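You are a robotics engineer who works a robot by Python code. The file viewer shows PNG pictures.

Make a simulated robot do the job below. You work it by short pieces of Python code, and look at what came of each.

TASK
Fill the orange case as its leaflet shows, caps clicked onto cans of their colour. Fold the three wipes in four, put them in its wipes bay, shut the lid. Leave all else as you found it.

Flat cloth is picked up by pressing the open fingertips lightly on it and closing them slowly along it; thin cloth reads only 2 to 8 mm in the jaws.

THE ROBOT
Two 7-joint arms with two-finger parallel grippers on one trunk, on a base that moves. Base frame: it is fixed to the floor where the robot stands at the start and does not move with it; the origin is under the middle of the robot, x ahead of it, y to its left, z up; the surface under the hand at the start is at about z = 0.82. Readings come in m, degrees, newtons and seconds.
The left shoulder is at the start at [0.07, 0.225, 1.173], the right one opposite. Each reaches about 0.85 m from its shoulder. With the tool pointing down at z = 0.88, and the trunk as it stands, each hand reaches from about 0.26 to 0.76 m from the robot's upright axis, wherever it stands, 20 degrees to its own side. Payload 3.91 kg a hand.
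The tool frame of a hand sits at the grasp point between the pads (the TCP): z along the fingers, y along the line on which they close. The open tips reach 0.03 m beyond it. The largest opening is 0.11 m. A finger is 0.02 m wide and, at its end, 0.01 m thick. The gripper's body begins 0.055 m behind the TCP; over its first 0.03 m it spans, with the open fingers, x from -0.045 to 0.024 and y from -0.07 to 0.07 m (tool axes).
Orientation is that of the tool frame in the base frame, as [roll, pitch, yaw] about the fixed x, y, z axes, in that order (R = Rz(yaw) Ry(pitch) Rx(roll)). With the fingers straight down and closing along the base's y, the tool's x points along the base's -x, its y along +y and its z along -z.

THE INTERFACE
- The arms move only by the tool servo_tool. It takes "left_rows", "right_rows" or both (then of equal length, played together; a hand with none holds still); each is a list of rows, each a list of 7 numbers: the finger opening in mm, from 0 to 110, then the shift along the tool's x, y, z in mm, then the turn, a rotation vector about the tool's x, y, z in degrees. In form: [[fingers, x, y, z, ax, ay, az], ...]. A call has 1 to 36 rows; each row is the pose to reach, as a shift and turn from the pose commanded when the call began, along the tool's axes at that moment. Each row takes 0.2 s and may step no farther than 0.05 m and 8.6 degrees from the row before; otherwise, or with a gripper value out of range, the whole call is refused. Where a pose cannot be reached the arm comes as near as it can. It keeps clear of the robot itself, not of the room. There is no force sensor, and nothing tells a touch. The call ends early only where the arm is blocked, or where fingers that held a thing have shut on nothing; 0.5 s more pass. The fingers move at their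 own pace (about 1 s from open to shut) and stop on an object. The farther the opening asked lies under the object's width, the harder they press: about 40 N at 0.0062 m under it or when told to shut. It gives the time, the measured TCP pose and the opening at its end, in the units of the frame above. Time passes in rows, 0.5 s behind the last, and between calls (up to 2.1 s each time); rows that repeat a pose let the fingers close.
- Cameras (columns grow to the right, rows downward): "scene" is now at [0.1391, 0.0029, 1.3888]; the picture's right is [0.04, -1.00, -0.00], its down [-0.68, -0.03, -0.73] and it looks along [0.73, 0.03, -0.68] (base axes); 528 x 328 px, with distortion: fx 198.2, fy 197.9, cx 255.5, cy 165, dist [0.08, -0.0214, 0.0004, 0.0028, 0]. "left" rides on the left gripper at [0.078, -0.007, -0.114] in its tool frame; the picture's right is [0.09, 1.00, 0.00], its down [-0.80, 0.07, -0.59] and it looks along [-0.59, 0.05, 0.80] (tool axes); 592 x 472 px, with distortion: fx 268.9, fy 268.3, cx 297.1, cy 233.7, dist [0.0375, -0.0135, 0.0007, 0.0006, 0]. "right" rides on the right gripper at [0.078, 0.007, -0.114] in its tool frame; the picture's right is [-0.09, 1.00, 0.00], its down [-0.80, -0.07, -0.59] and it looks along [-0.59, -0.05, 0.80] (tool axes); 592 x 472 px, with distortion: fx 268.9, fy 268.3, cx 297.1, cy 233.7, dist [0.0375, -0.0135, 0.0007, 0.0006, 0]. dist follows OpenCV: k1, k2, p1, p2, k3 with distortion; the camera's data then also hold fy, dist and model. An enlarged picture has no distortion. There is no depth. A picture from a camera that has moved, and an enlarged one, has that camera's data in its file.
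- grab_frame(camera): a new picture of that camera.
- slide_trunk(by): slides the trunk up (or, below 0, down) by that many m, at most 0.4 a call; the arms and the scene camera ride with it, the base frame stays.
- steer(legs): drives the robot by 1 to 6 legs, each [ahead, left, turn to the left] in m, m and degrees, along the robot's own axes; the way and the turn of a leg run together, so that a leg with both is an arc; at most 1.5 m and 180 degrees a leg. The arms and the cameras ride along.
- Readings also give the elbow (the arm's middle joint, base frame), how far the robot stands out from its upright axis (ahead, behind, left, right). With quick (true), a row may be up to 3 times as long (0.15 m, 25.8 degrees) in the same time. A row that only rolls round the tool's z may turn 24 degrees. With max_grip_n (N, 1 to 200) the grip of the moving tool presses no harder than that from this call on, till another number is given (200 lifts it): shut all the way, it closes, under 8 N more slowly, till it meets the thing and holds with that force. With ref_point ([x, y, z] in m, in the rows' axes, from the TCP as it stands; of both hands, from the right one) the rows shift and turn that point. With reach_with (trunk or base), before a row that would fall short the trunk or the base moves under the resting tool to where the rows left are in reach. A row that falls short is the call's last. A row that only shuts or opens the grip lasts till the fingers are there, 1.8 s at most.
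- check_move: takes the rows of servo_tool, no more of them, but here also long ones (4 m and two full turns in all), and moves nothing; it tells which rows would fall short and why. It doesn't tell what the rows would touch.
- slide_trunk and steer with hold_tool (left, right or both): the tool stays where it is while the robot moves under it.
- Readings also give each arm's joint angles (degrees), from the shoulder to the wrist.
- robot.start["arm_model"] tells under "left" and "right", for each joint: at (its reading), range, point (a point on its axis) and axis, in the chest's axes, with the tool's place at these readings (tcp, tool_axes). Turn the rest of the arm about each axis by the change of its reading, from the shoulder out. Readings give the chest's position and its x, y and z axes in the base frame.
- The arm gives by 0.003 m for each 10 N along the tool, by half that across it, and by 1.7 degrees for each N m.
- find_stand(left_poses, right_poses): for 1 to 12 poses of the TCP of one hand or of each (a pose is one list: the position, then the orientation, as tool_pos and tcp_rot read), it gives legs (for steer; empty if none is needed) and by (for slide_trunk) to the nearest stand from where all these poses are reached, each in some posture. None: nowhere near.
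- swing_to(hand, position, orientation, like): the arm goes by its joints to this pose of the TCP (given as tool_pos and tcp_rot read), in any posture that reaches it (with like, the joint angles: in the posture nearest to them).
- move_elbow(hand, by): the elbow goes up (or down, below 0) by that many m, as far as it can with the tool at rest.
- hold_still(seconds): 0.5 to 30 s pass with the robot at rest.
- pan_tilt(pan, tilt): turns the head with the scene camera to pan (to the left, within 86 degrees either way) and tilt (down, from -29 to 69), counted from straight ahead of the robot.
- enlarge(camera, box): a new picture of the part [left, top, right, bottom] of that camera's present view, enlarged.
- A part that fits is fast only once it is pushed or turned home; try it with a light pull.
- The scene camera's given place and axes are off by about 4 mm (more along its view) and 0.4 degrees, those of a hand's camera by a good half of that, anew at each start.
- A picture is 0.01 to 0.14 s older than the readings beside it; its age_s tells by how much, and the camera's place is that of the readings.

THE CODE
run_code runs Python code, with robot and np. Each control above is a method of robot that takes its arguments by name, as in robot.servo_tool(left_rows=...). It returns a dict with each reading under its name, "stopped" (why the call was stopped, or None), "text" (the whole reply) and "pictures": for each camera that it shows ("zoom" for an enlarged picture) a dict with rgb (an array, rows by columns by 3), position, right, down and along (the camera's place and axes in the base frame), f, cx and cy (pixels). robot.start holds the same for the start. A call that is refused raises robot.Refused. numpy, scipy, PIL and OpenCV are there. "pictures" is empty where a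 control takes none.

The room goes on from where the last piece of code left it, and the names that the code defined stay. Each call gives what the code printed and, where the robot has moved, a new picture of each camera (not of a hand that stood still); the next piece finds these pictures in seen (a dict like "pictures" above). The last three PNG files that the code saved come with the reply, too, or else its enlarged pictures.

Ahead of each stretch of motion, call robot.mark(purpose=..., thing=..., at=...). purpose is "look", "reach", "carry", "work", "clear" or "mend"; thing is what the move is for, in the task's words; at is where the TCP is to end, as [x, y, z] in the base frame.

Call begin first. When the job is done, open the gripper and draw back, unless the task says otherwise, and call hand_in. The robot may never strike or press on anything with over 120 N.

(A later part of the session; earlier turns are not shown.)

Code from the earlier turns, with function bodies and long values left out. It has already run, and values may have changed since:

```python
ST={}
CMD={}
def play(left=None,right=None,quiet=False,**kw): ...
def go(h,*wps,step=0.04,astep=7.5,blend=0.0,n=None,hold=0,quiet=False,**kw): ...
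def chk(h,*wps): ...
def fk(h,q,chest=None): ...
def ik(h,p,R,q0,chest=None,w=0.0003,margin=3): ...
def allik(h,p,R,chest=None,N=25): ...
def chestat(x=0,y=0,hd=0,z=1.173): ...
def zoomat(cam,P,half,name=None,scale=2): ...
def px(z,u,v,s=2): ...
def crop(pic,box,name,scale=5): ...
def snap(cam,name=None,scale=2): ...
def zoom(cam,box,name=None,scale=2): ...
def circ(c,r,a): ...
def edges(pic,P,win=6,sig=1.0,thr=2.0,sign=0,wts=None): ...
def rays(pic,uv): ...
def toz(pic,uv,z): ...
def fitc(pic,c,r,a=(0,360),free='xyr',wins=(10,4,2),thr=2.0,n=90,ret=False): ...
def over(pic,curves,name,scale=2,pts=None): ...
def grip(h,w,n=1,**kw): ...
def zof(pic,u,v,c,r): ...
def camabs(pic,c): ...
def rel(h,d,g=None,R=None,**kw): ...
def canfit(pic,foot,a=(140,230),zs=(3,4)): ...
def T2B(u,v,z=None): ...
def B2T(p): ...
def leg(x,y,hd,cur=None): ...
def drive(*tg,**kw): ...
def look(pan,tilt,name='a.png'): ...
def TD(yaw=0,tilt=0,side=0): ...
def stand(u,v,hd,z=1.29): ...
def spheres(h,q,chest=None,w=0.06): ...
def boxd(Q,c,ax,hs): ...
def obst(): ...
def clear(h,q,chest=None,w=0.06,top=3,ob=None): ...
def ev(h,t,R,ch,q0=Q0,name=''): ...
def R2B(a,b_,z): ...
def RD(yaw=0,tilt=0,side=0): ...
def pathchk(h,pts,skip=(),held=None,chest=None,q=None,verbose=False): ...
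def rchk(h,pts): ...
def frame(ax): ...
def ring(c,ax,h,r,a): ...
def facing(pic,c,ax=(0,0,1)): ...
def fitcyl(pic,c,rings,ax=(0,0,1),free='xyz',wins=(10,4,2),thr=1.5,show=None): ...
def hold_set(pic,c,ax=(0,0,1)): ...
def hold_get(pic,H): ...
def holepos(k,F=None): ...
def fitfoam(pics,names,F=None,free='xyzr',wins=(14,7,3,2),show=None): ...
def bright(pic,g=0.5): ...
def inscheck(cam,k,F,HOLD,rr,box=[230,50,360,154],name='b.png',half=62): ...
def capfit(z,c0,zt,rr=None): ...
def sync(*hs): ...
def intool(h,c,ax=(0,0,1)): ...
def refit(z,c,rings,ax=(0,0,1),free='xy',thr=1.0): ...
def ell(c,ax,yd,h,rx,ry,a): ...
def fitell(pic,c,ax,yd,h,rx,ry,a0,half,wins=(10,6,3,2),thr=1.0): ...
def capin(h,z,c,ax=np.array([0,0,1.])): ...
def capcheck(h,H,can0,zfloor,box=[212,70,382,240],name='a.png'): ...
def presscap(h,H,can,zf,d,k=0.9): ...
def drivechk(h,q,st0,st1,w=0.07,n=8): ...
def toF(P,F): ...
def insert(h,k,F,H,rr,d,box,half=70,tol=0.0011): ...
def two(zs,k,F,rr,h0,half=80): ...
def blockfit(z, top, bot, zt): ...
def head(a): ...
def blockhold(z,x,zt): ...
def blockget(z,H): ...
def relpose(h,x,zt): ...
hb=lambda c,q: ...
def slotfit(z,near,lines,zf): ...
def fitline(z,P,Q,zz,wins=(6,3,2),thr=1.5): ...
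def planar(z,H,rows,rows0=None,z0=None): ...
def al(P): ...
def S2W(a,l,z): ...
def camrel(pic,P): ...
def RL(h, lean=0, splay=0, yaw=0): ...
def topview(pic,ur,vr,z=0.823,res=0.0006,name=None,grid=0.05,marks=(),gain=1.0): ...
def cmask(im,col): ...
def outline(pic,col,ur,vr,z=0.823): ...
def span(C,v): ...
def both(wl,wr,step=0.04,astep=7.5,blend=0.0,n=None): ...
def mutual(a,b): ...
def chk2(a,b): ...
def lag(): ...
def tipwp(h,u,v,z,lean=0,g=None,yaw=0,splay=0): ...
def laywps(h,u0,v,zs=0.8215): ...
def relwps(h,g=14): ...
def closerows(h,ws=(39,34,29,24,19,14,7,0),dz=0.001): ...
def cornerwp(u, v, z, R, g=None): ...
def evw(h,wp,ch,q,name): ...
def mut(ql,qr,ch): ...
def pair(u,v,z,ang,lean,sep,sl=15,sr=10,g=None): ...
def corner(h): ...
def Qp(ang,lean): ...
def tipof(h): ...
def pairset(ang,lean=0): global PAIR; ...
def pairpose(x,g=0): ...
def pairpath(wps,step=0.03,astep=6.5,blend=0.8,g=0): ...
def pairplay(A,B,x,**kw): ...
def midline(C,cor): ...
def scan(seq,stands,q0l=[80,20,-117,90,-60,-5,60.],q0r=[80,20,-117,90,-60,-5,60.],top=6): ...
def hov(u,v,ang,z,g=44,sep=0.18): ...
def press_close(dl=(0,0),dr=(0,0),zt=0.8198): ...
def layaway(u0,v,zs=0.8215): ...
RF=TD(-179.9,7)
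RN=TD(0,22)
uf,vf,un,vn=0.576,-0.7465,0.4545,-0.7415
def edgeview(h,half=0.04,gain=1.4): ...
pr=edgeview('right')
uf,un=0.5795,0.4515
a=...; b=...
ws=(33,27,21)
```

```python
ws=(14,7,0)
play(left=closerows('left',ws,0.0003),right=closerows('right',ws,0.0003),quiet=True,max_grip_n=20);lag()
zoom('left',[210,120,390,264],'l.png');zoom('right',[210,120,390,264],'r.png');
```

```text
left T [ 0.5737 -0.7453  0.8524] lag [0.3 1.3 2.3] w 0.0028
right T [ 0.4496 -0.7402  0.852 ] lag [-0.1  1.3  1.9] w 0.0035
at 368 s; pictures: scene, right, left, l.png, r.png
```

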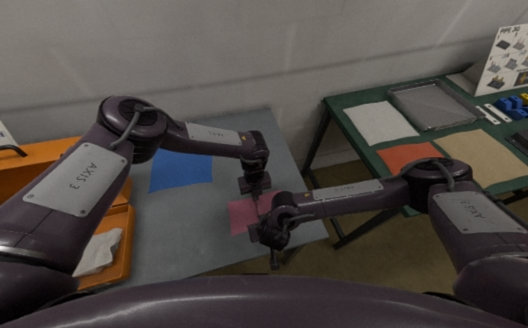

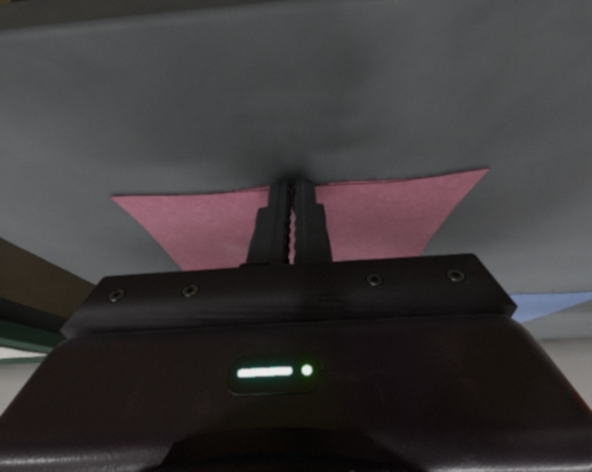

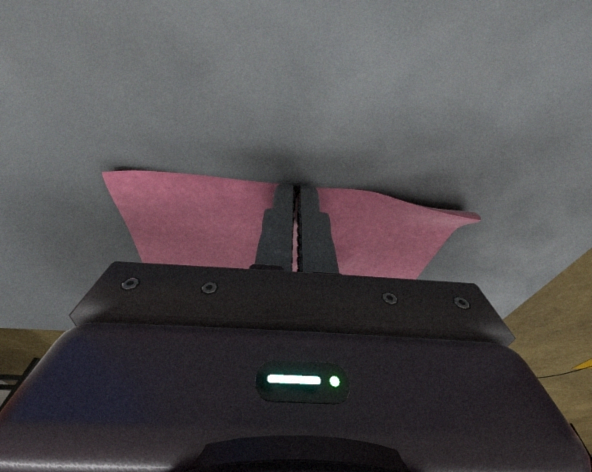

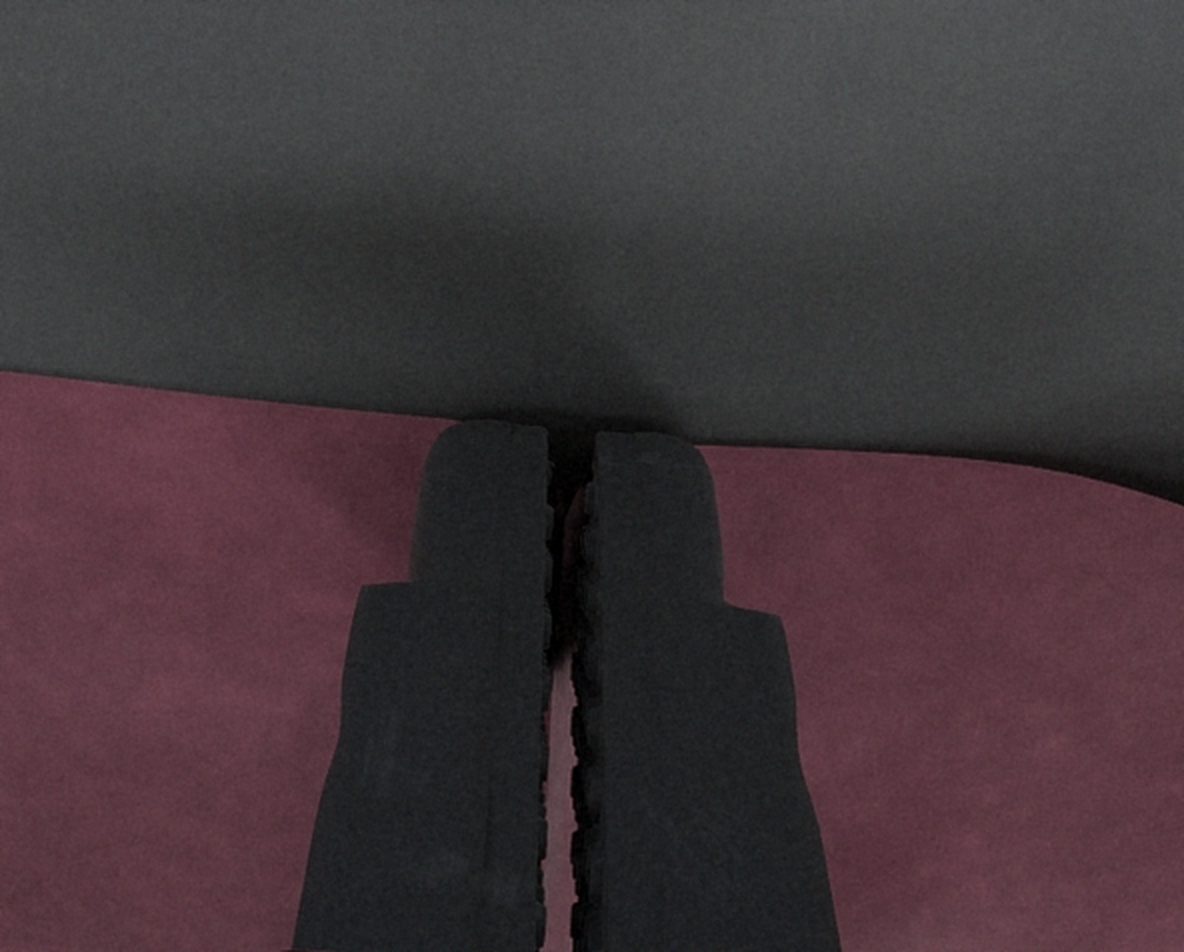

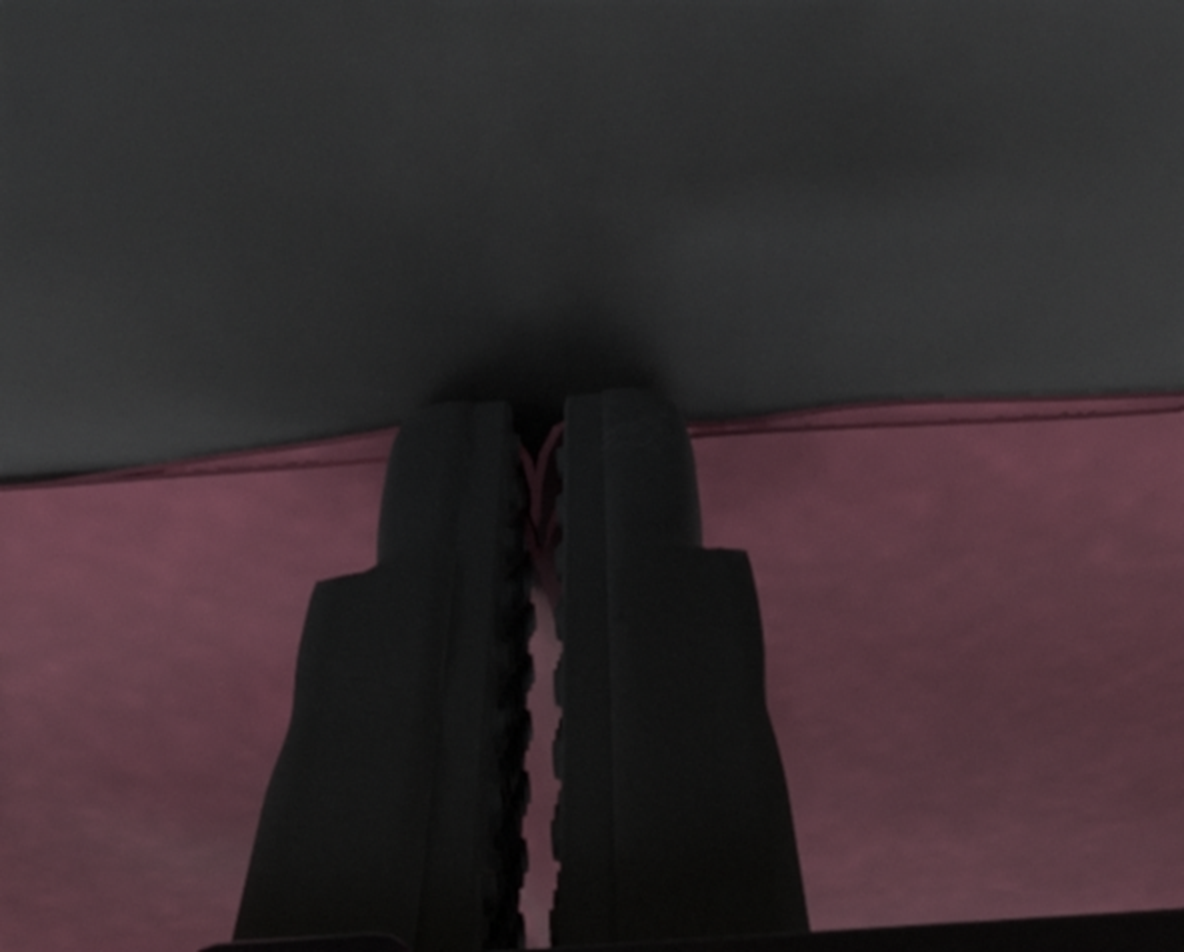

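```python
pairset(-90);x0=PAIR['now'].copy()
robot.mark(purpose='work',thing='fold the pink wipe in four',at=list(T2B(0.50,-0.57,1.02)))
A,B,xe=pairpath([(x0[0],x0[1],0.89,-90,0),(x0[0],x0[1]+0.005,0.945,-85,0),(0.51,-0.70,0.99,-50,0),(0.50,-0.63,0.995,-8,3)],step=0.025)
chk2(A,B)
pairplay(A,B,xe)
zoom('scene',[140,130,330,260],'s.png');
```

```text
pair [  0.5152  -0.744    0.8213 -90.       0.    ] {'left': array([ 0.0025,  0.0544, -0.001 ]), 'right': array([-0.0025, -0.0544,  0.001 ])}
n 18 short 0.0 q_end [  98.   52. -111.  131.  -68.   -8.   83.] [(0.215, 'lidR', 'cam', 15), (0.215, 'lidtop', 'cam', 15), (0.275, 'handle', 'upper', 16), (0.276, 'lidback', 'cam', 14), (0.371, 'wall', 'cam', 3)]
n 18 short 0.0 q_end [ 79.  30. -92. 116. -65. -10.  75.] [(0.406, 'lidR', 'body', 17), (0.406, 'lidtop', 'body', 17), (0.448, 'lidback', 'body', 17), (0.514, 'wall', 'body', 17), (0.554, 'handle', 'body', 17)]
mutual (0.061, 'j5', 'j5', 2)
every row is in reach
left T [ 0.5089 -0.5713  1.0241] lag [-0.3  1.3  0.2] w 0.0028
right T [ 0.4871 -0.6933  1.0245] lag [0.1 1.2 0.9] w 0.0032
at 373 s; pictures: scene, right, left, s.png
```

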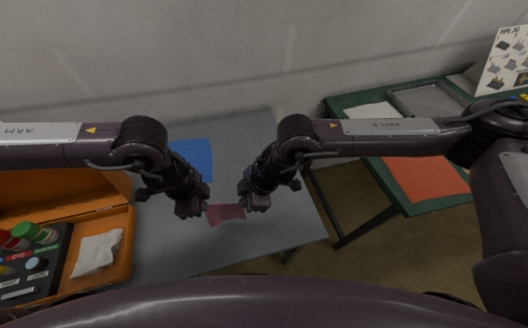

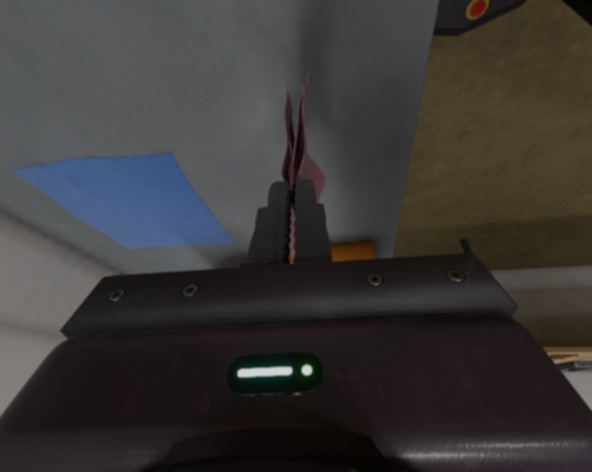

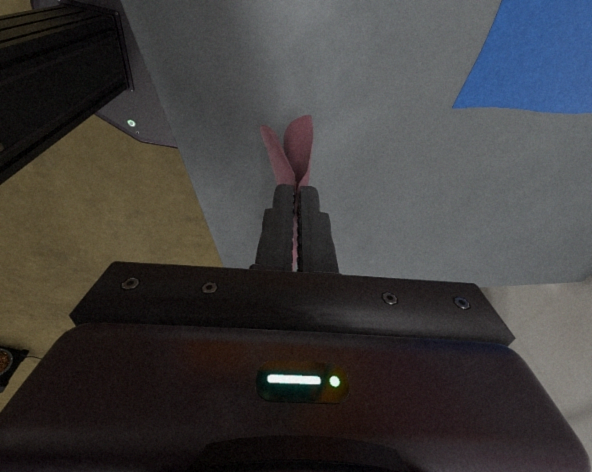

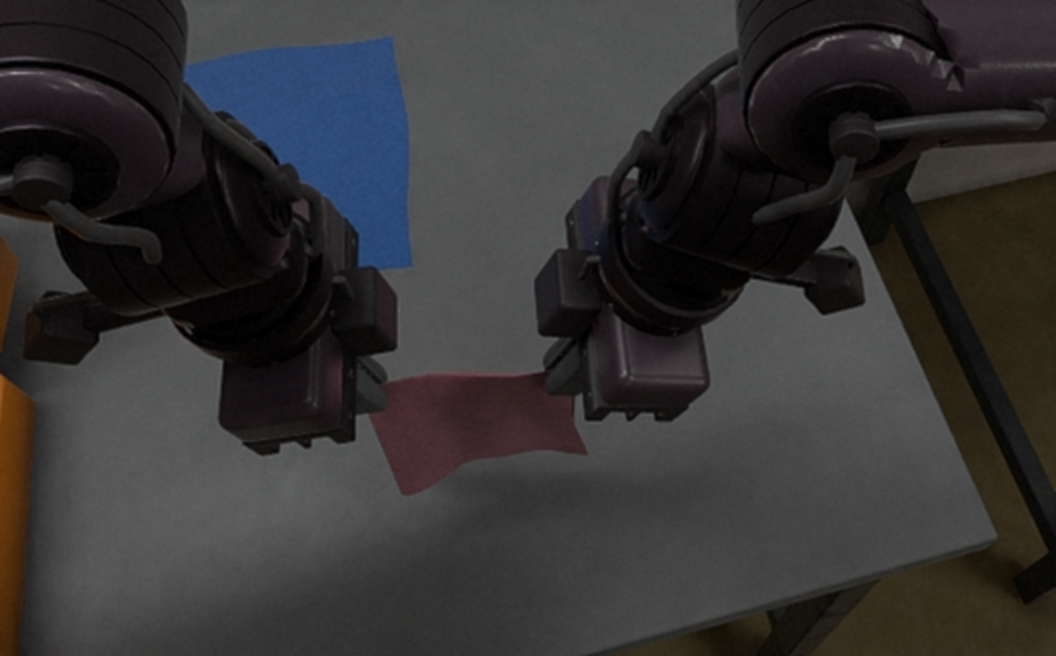

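```python
seqB=[('in',(0.5,-0.21,0.995,0,3,0.109,7,22)),('bay top',(0.62,-0.208,0.95,0,19,0.109,7,22)),('mid',(0.55,-0.208,0.91,0,24,0.109,7,22)),('bay end',(0.49,-0.208,0.85,0,28,0.109,7,22)),('out',(0.46,-0.208,0.935,0,14,0.109,7,22))]
scan(seqB,[(u,v,hd,1.337) for u in(0.08,0.13) for v in(-0.20,-0.25) for hd in(-15,-8,0)],q0l=ST['left_joint angles'],q0r=ST['right_joint angles'],top=12)
```

```text
(np.float64(0.0), -17, (0.08, -0.25, 0, 1.337), (17, 'l', 'in', 5), (0.027, 'lidR', 'body', 'bay top'))
(np.float64(0.0), -16, (0.08, -0.2, -8, 1.337), (16, 'l', 'in', 5), (0.027, 'lidR', 'body', 'bay top'))
(np.float64(0.0), -16, (0.08, -0.2, 0, 1.337), (16, 'l', 'in', 5), (0.027, 'lidR', 'body', 'bay top'))
(np.float64(0.0), -15, (0.08, -0.25, -8, 1.337), (15, 'l', 'out', 4), (0.027, 'lidR', 'body', 'bay top'))
(np.float64(0.0), -14, (0.08, -0.2, -15, 1.337), (14, 'l', 'out', 4), (0.027, 'lidR', 'body', 'bay top'))
(np.float64(0.0), -13, (0.13, -0.25, 0, 1.337), (13, 'l', 'out', 4), (0.027, 'lidR', 'body', 'bay top'))
(np.float64(0.0), -13, (0.13, -0.2, 0, 1.337), (13, 'r', 'out', 4), (0.027, 'lidR', 'body', 'bay top'))
(np.float64(0.0), -12, (0.13, -0.2, -8, 1.337), (12, 'l', 'out', 4), (0.027, 'lidR', 'body', 'bay top'))
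(np.float64(0.0), -10, (0.08, -0.25, -15, 1.337), (10, 'l', 'out', 4), (0.027, 'lidR', 'body', 'bay top'))
(np.float64(0.0), -8, (0.13, -0.2, -15, 1.337), (8, 'l', 'out', 4), (0.027, 'lidR', 'body', 'bay top'))
(np.float64(0.0), -7, (0.13, -0.25, -8, 1.337), (7, 'l', 'out', 4), (0.027, 'lidR', 'body', 'bay top'))
(np.float64(0.0), -3, (0.13, -0.25, -15, 1.337), (3, 'l', 'out', 4), (0.027, 'lidR', 'body', 'bay top'))
at 373 s; pictures: none, as the robot has not moved
```

```python
STB=(0.115,-0.275,-5,1.337)
for h in('left','right'): drivechk(h,ST[h+'_joint angles'],(0.1353,-0.6295,-14.8,1.337),STB,w=0.005)
robot.mark(purpose='carry',thing='folded pink wipe to the wipes bay',at=list(T2B(0.475,-0.15,0.875)))
hd0=ST['robot x, y, heading'][2]
drive(STB[:3]);sync('left','right');lag()
pairset(PAIR['now'][3]+ST['robot x, y, heading'][2]-hd0,3)
Zs=zoom('scene',[130,130,330,260],'s.png')
topview(Zs,(0.39,0.70),(-0.34,-0.06),z=0.8655,name='s_t.png',res=0.0004,gain=1.3);
```

```text
[(0.139, 'lidR', 'body'), (0.14, 'lidtop', 'body'), (0.145, 'lidtop', 'body'), (0.146, 'lidR', 'body')] ends [ 0.467  -0.1536  1.0251]
[(0.154, 'lidR', 'body'), (0.156, 'lidtop', 'body'), (0.158, 'lidR', 'body'), (0.159, 'lidtop', 'body')] ends [ 0.4663 -0.2774  1.0247]
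legs [[-0.0811, 0.3462, 9.8]] took 3.5 at [ 0.1122 -0.2735] -4.9 stopped None
left T [ 0.4721 -0.1486  1.0238] lag [0. 0. 0.] w 0.0028
right T [ 0.4721 -0.2722  1.0239] lag [0. 0. 0.] w 0.0032
pair [ 0.4735 -0.2066  0.9951  1.9     3.    ] {'left': array([ 0.002 ,  0.0543, -0.0011]), 'right': array([-0.002 , -0.0543,  0.0011])}
at 376 s; pictures: scene, right, left, s.png, s_t.png
```

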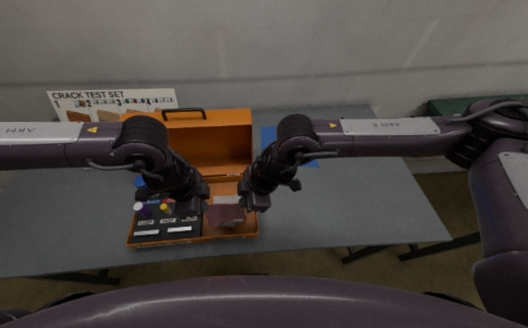

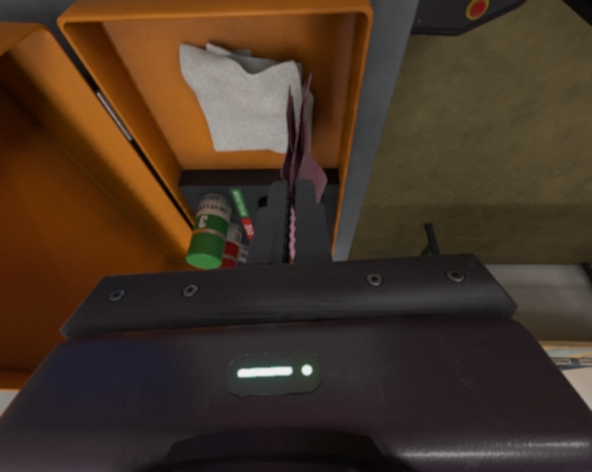

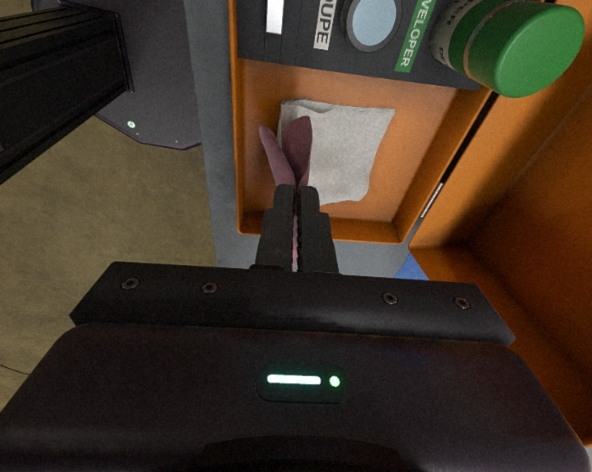

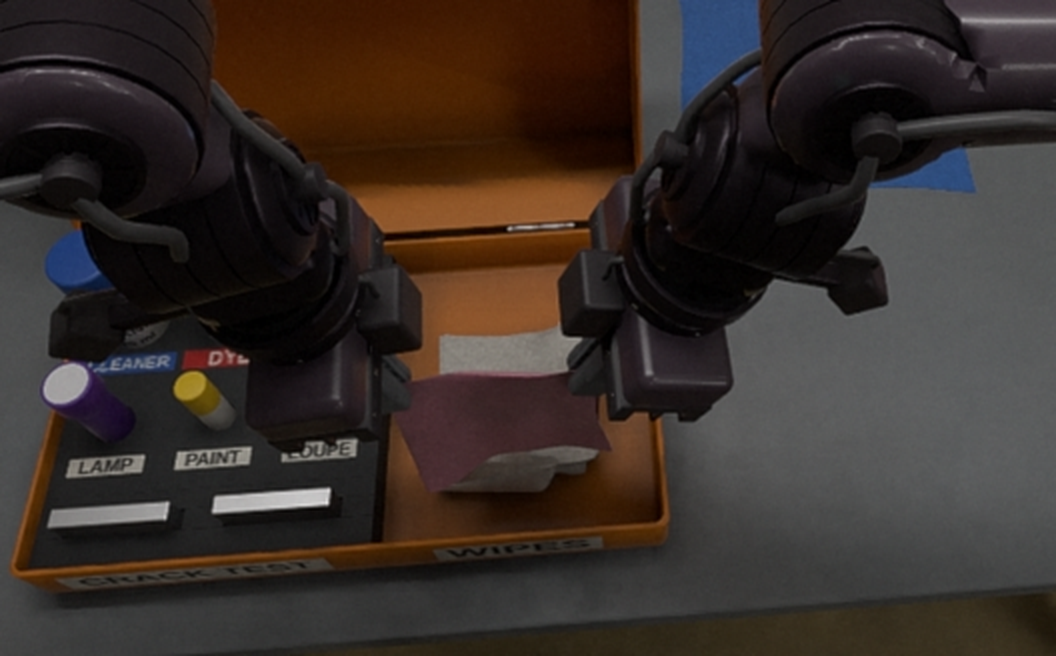

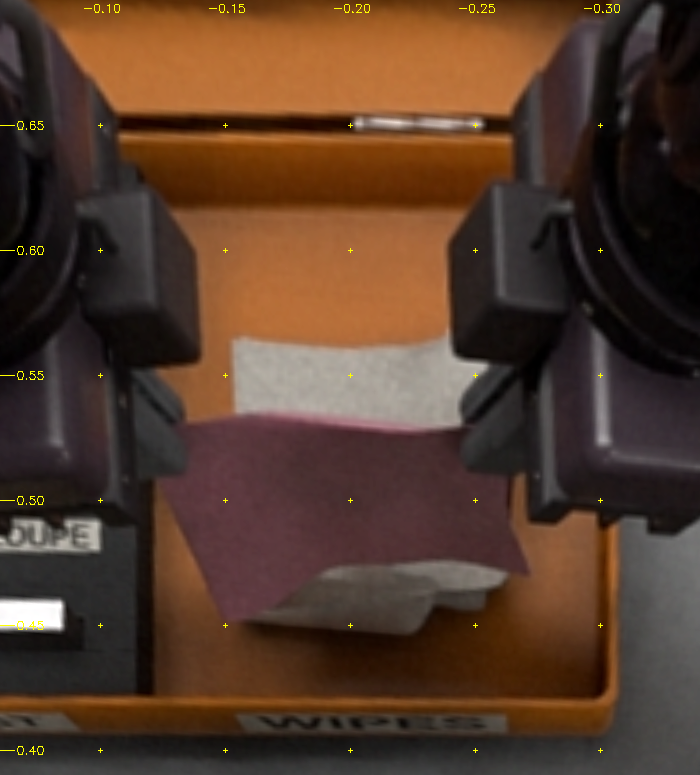

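```python
vb=-0.209
A,B,xe=pairpath([(0.57,vb,0.993,0,13),(0.618,vb,0.968,0,20),(0.626,vb,0.94,0,21)],step=0.028,blend=0.6)
chk2(A,B)
pairplay(A,B,xe)
zl=zoom('left',[190,50,420,260],'l.png')
zr=zoom('right',[170,30,410,260],'r.png')
```

```text
n 8 short 0.0 q_end [  91.   46. -116.  109.  -50.  -23.   61.] [(0.037, 'lidtop', 'body', 6), (0.045, 'greencan', 'finger', 7), (0.066, 'handle', 'body', 6), (0.093, 'redcan', 'cam', 7), (0.106, 'loupe', 'finger', 7)]
n 8 short 0.0 q_end [  79.   25. -103.   95.  -42.  -19.   53.] [(0.025, 'lidR', 'body', 7), (0.042, 'lidtop', 'body', 6), (0.116, 'lidback', 'body', 7), (0.128, 'handle', 'body', 7), (0.159, 'greencan', 'finger', 6)]
mutual (0.064, 'body', 'body', 0)
every row is in reach
left T [ 0.6182 -0.1524  0.9677] lag [ 0.7 -1.3  0.2] w 0.0028
right T [ 0.6141 -0.2757  0.9656] lag [ 0.5 -1.2 -0.7] w 0.0032
at 379 s; pictures: scene, right, left, l.png, r.png
```

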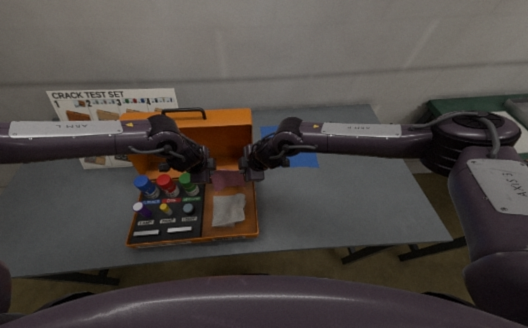

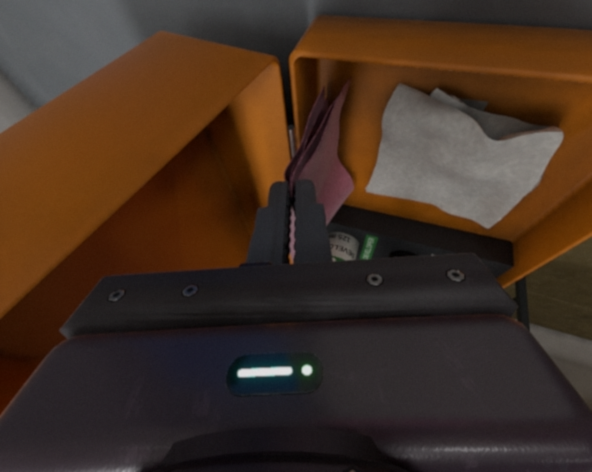

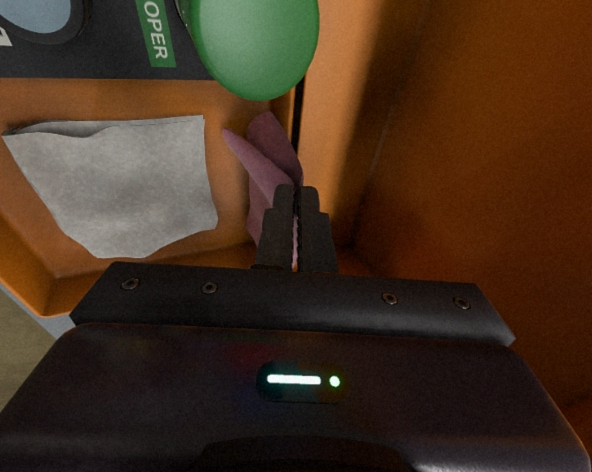

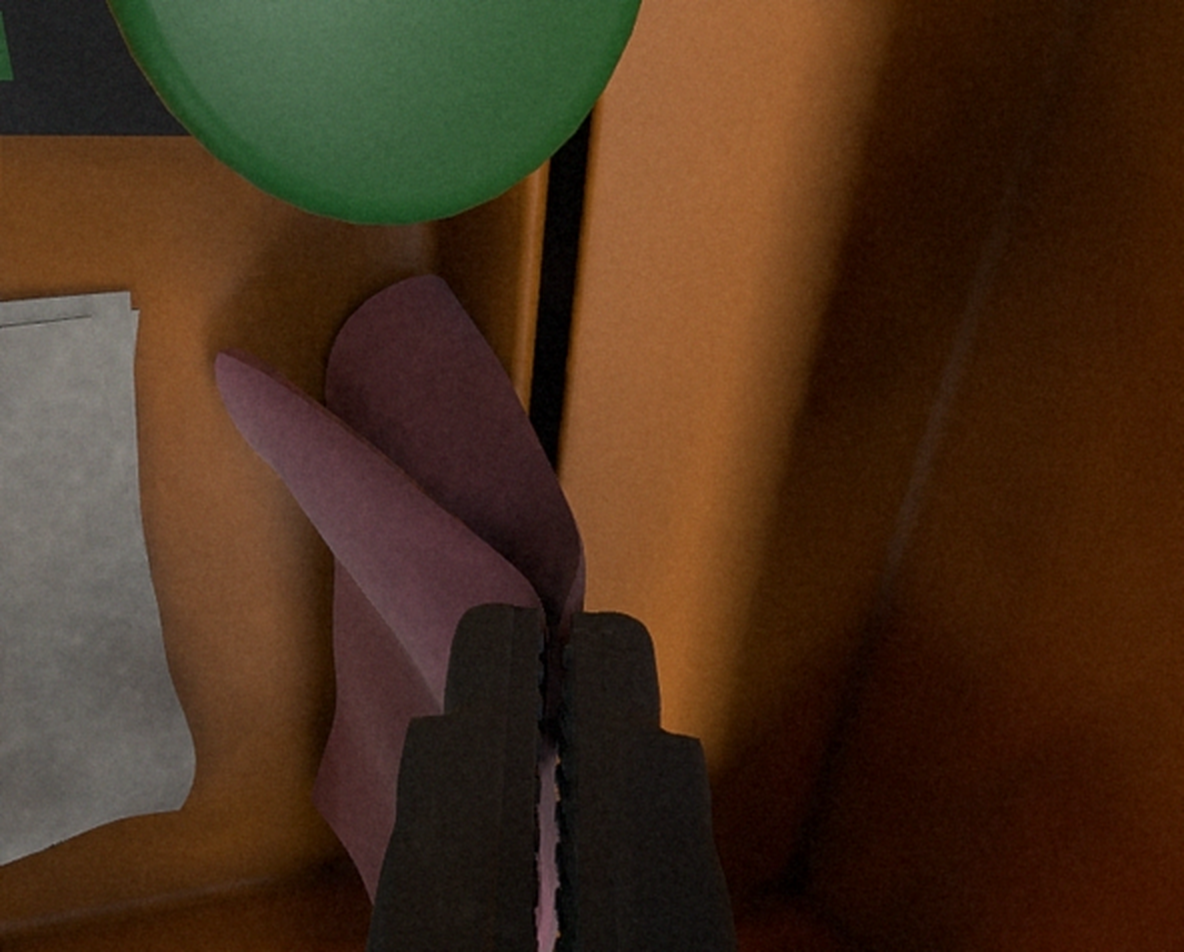

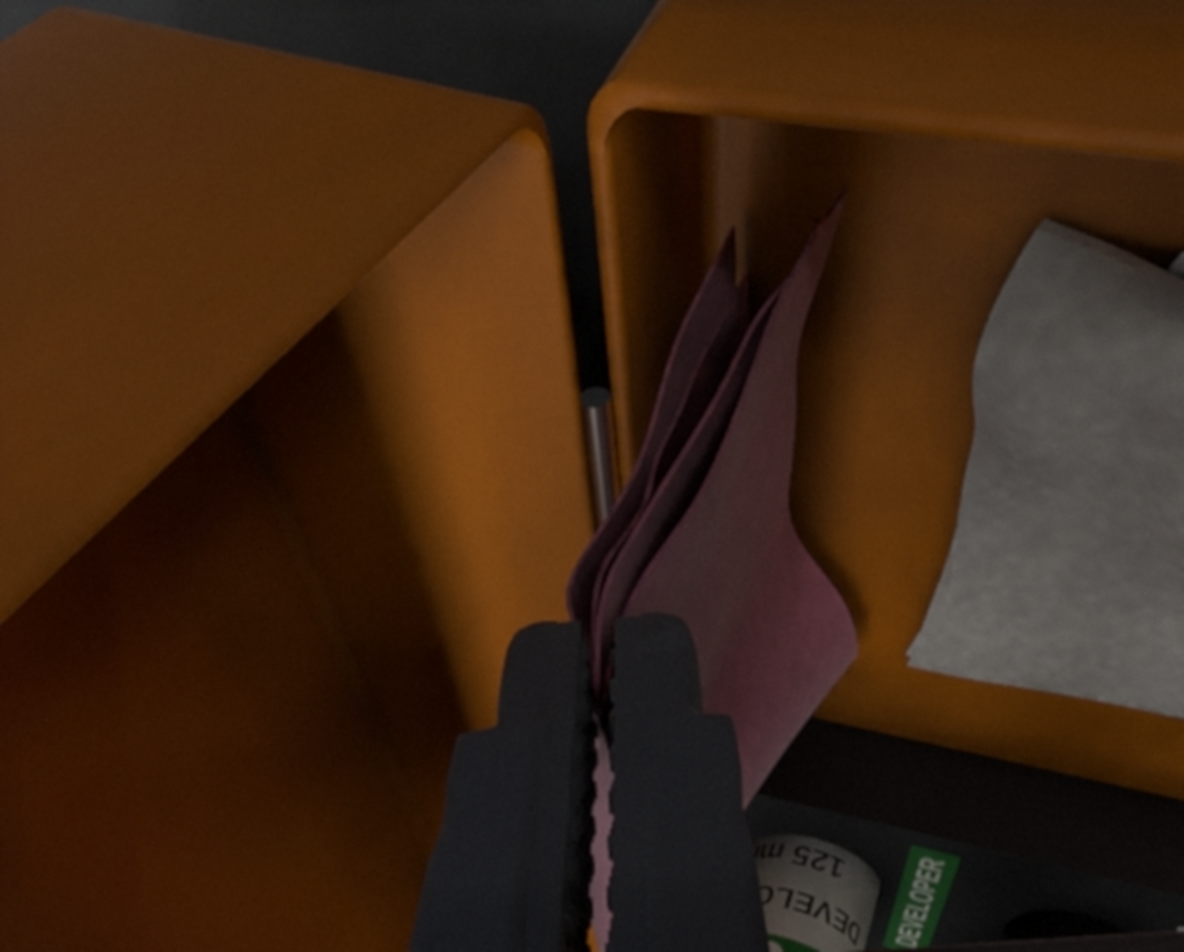

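```python
A,B,xe=pairpath([(0.618,vb,0.927,0,21),(0.583,vb,0.92,0,22),(0.548,vb,0.90,0,24),(0.522,vb,0.875,0,27),(0.511,vb,0.856,0,28)],step=0.018,blend=0.6)
chk2(A,B)
pairplay(A,B,xe)
zoom('scene',[170,160,290,250],'s.png');
zl=zoom('left',[200,50,480,270],'l.png')
zr=zoom('right',[120,60,400,270],'r.png')
```

```text
n 10 short 0.0 q_end [  78.   48. -130.  120.  -21.  -51.   49.] [(0.043, 'greencan', 'finger', 0), (0.046, 'lidtop', 'body', 0), (0.047, 'loupe', 'finger', 8), (0.059, 'blockR', 'body', 9), (0.073, 'handle', 'body', 0)]
n 10 short 0.0 q_end [  68.   28. -118.  108.  -16.  -42.   40.] [(0.028, 'lidR', 'body', 0), (0.05, 'lidtop', 'body', 0), (0.119, 'lidback', 'body', 0), (0.132, 'handle', 'body', 0), (0.159, 'greencan', 'finger', 0)]
mutual (0.064, 'body', 'body', 0)
every row is in reach
left T [ 0.4996 -0.1517  0.8828] lag [ 0.3 -0.7  0.5] w 0.0028
right T [ 0.4952 -0.2755  0.8809] lag [-0.3 -1.   0.3] w 0.0032
at 382 s; pictures: scene, right, left, s.png, l.png, r.png
```

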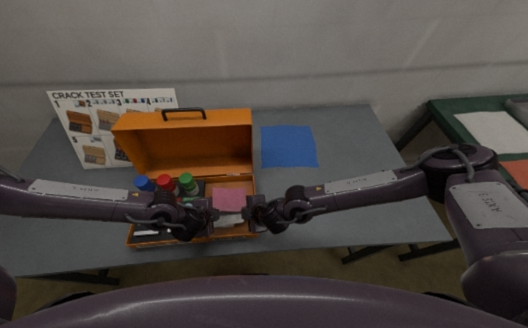

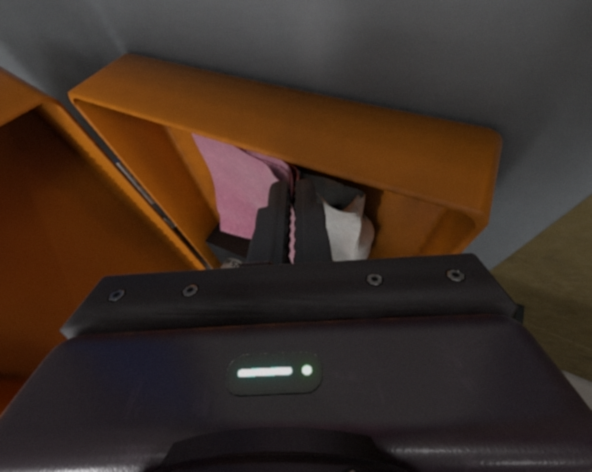

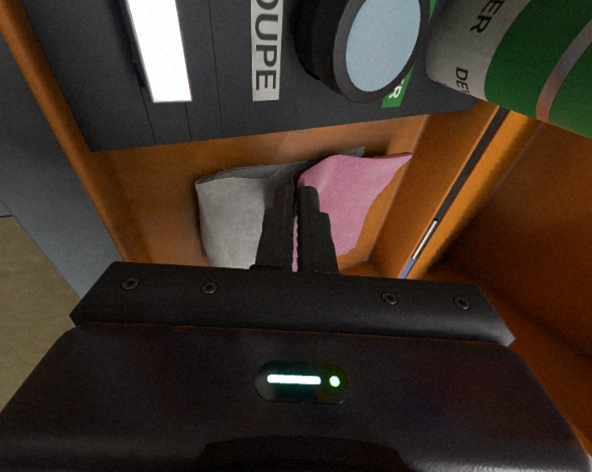

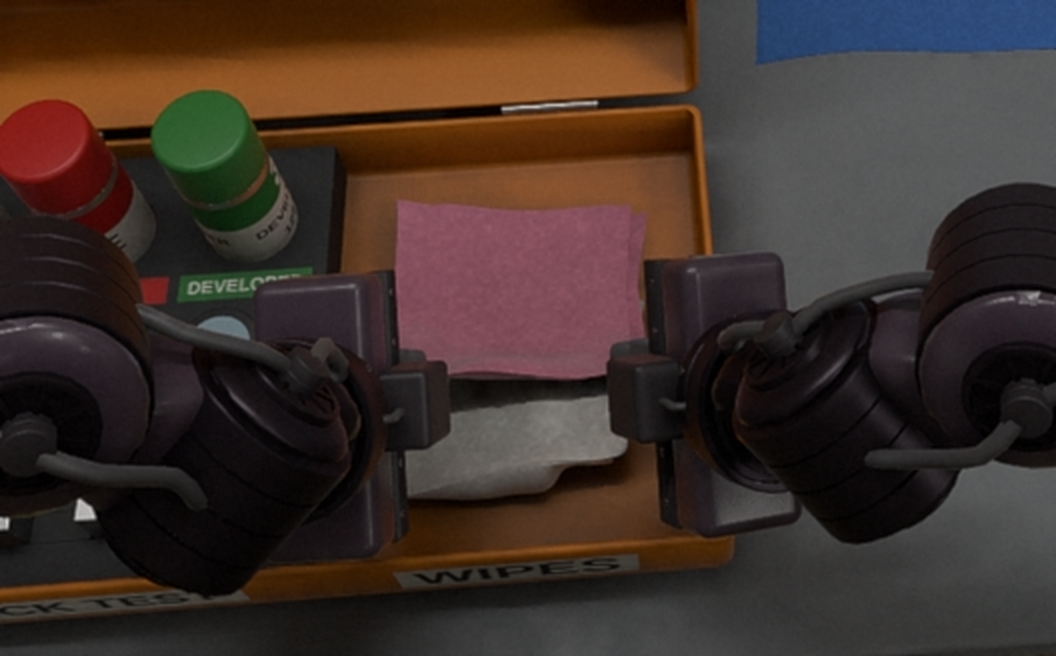

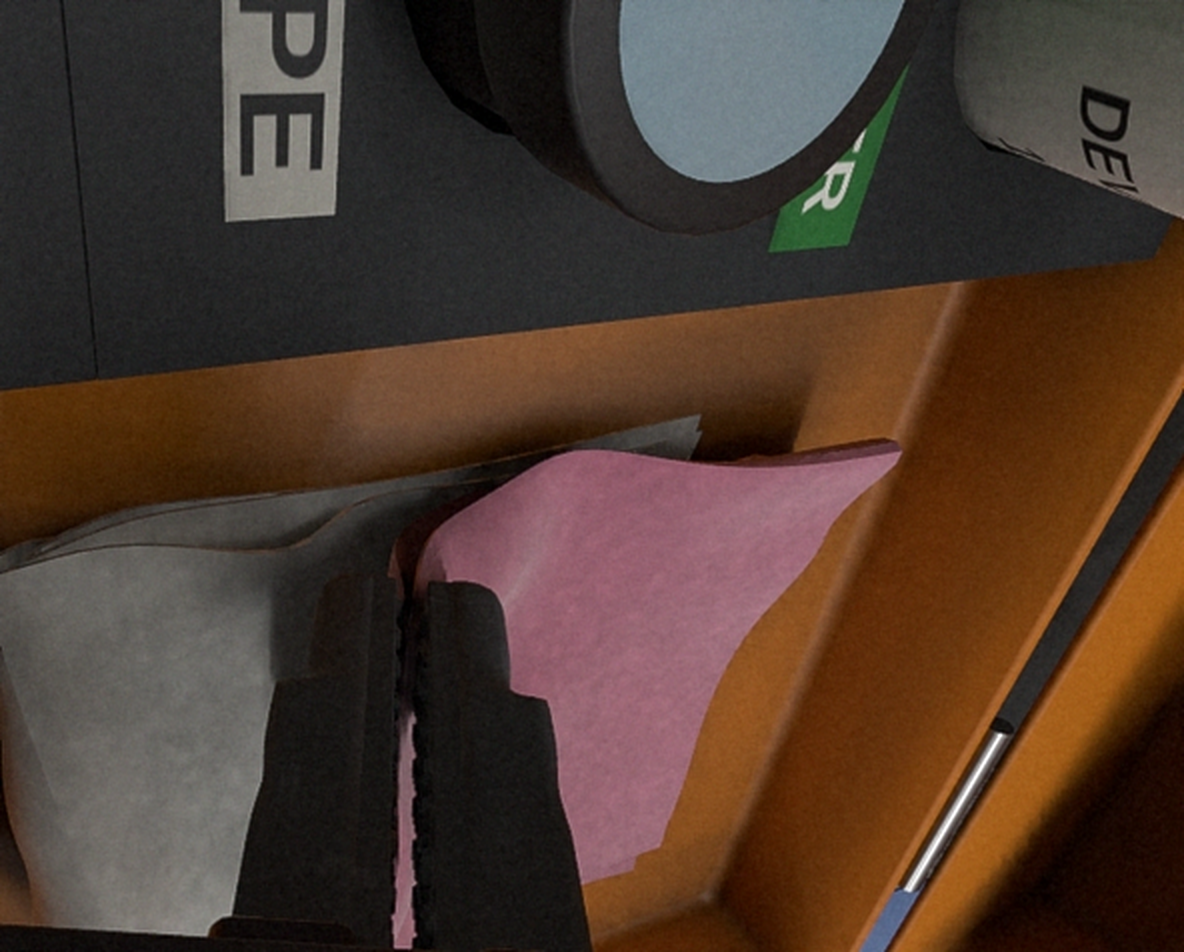

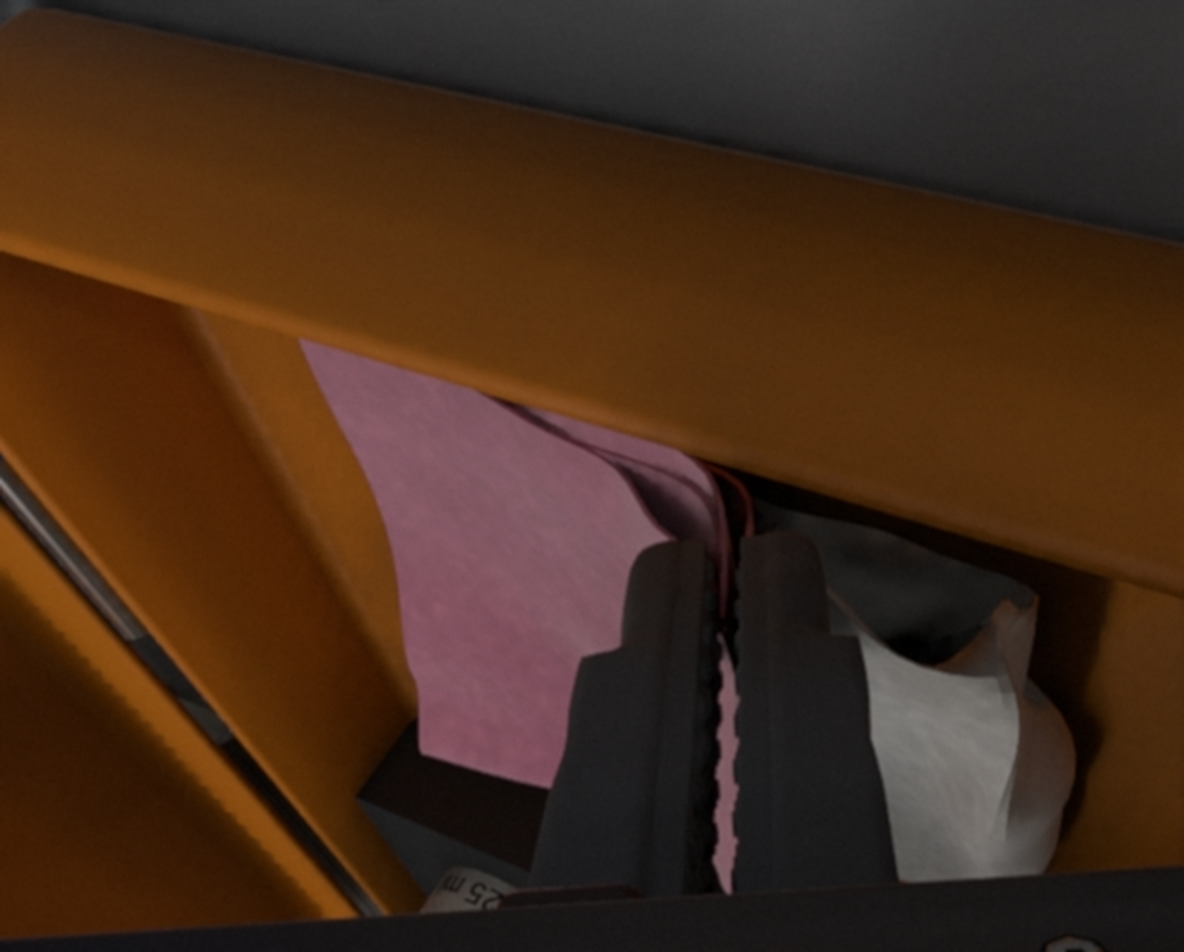

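```python
robot.mark(purpose='clear',thing='pink wipe in the bay',at=list(T2B(0.475,-0.15,0.965)))
def letgo(wps):
    play(left=[(*CMD['left'],13)],right=[(*CMD['right'],13)],quiet=True)
    A,B,xe=pairpath(wps,step=0.02,blend=0.4,g=13)
    n=len(A);gs=[13 if i<3 else 13+(44-13)*(i-2)/(n-3) for i in range(n)]
    A=[(p,R,g) for (p,R,_),g in zip(A,gs)];B=[(p,R,g) for (p,R,_),g in zip(B,gs)]
    chk2(A,B);pairplay(A,B,xe)
letgo([(0.497,vb,0.871,0,28),(0.484,vb,0.90,0,22),(0.48,vb,0.94,0,8)])
zoom('scene',[170,160,290,250],'s.png');
zl=zoom('left',[200,50,480,270],'l.png')
zr=zoom('right',[120,40,400,250],'r.png')
```

```text
n 6 short 0.0 q_end [  87.   51. -113.  127.  -62.  -22.   75.] [(0.048, 'loupe', 'finger', 0), (0.065, 'blockR', 'body', 0), (0.08, 'greencan', 'body', 0), (0.085, 'paint', 'cam', 0), (0.105, 'blockL', 'cam', 0)]
n 6 short 0.0 q_end [  77.   30. -102.  115.  -53.  -20.   70.] [(0.137, 'lidR', 'finger', 0), (0.16, 'lidtop', 'body', 5), (0.162, 'loupe', 'finger', 0), (0.182, 'blockR', 'finger', 1), (0.182, 'greencan', 'finger', 0)]
mutual (0.064, 'body', 'body', 0)
every row is in reach
left T [ 0.4781 -0.1513  0.9689] lag [ 0.  -0.2  0.2] w 0.0437
right T [ 0.4734 -0.2753  0.9679] lag [-0.4 -0.8 -0.5] w 0.0439
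at 384 s; pictures: scene, right, left, s.png, l.png, r.png
```

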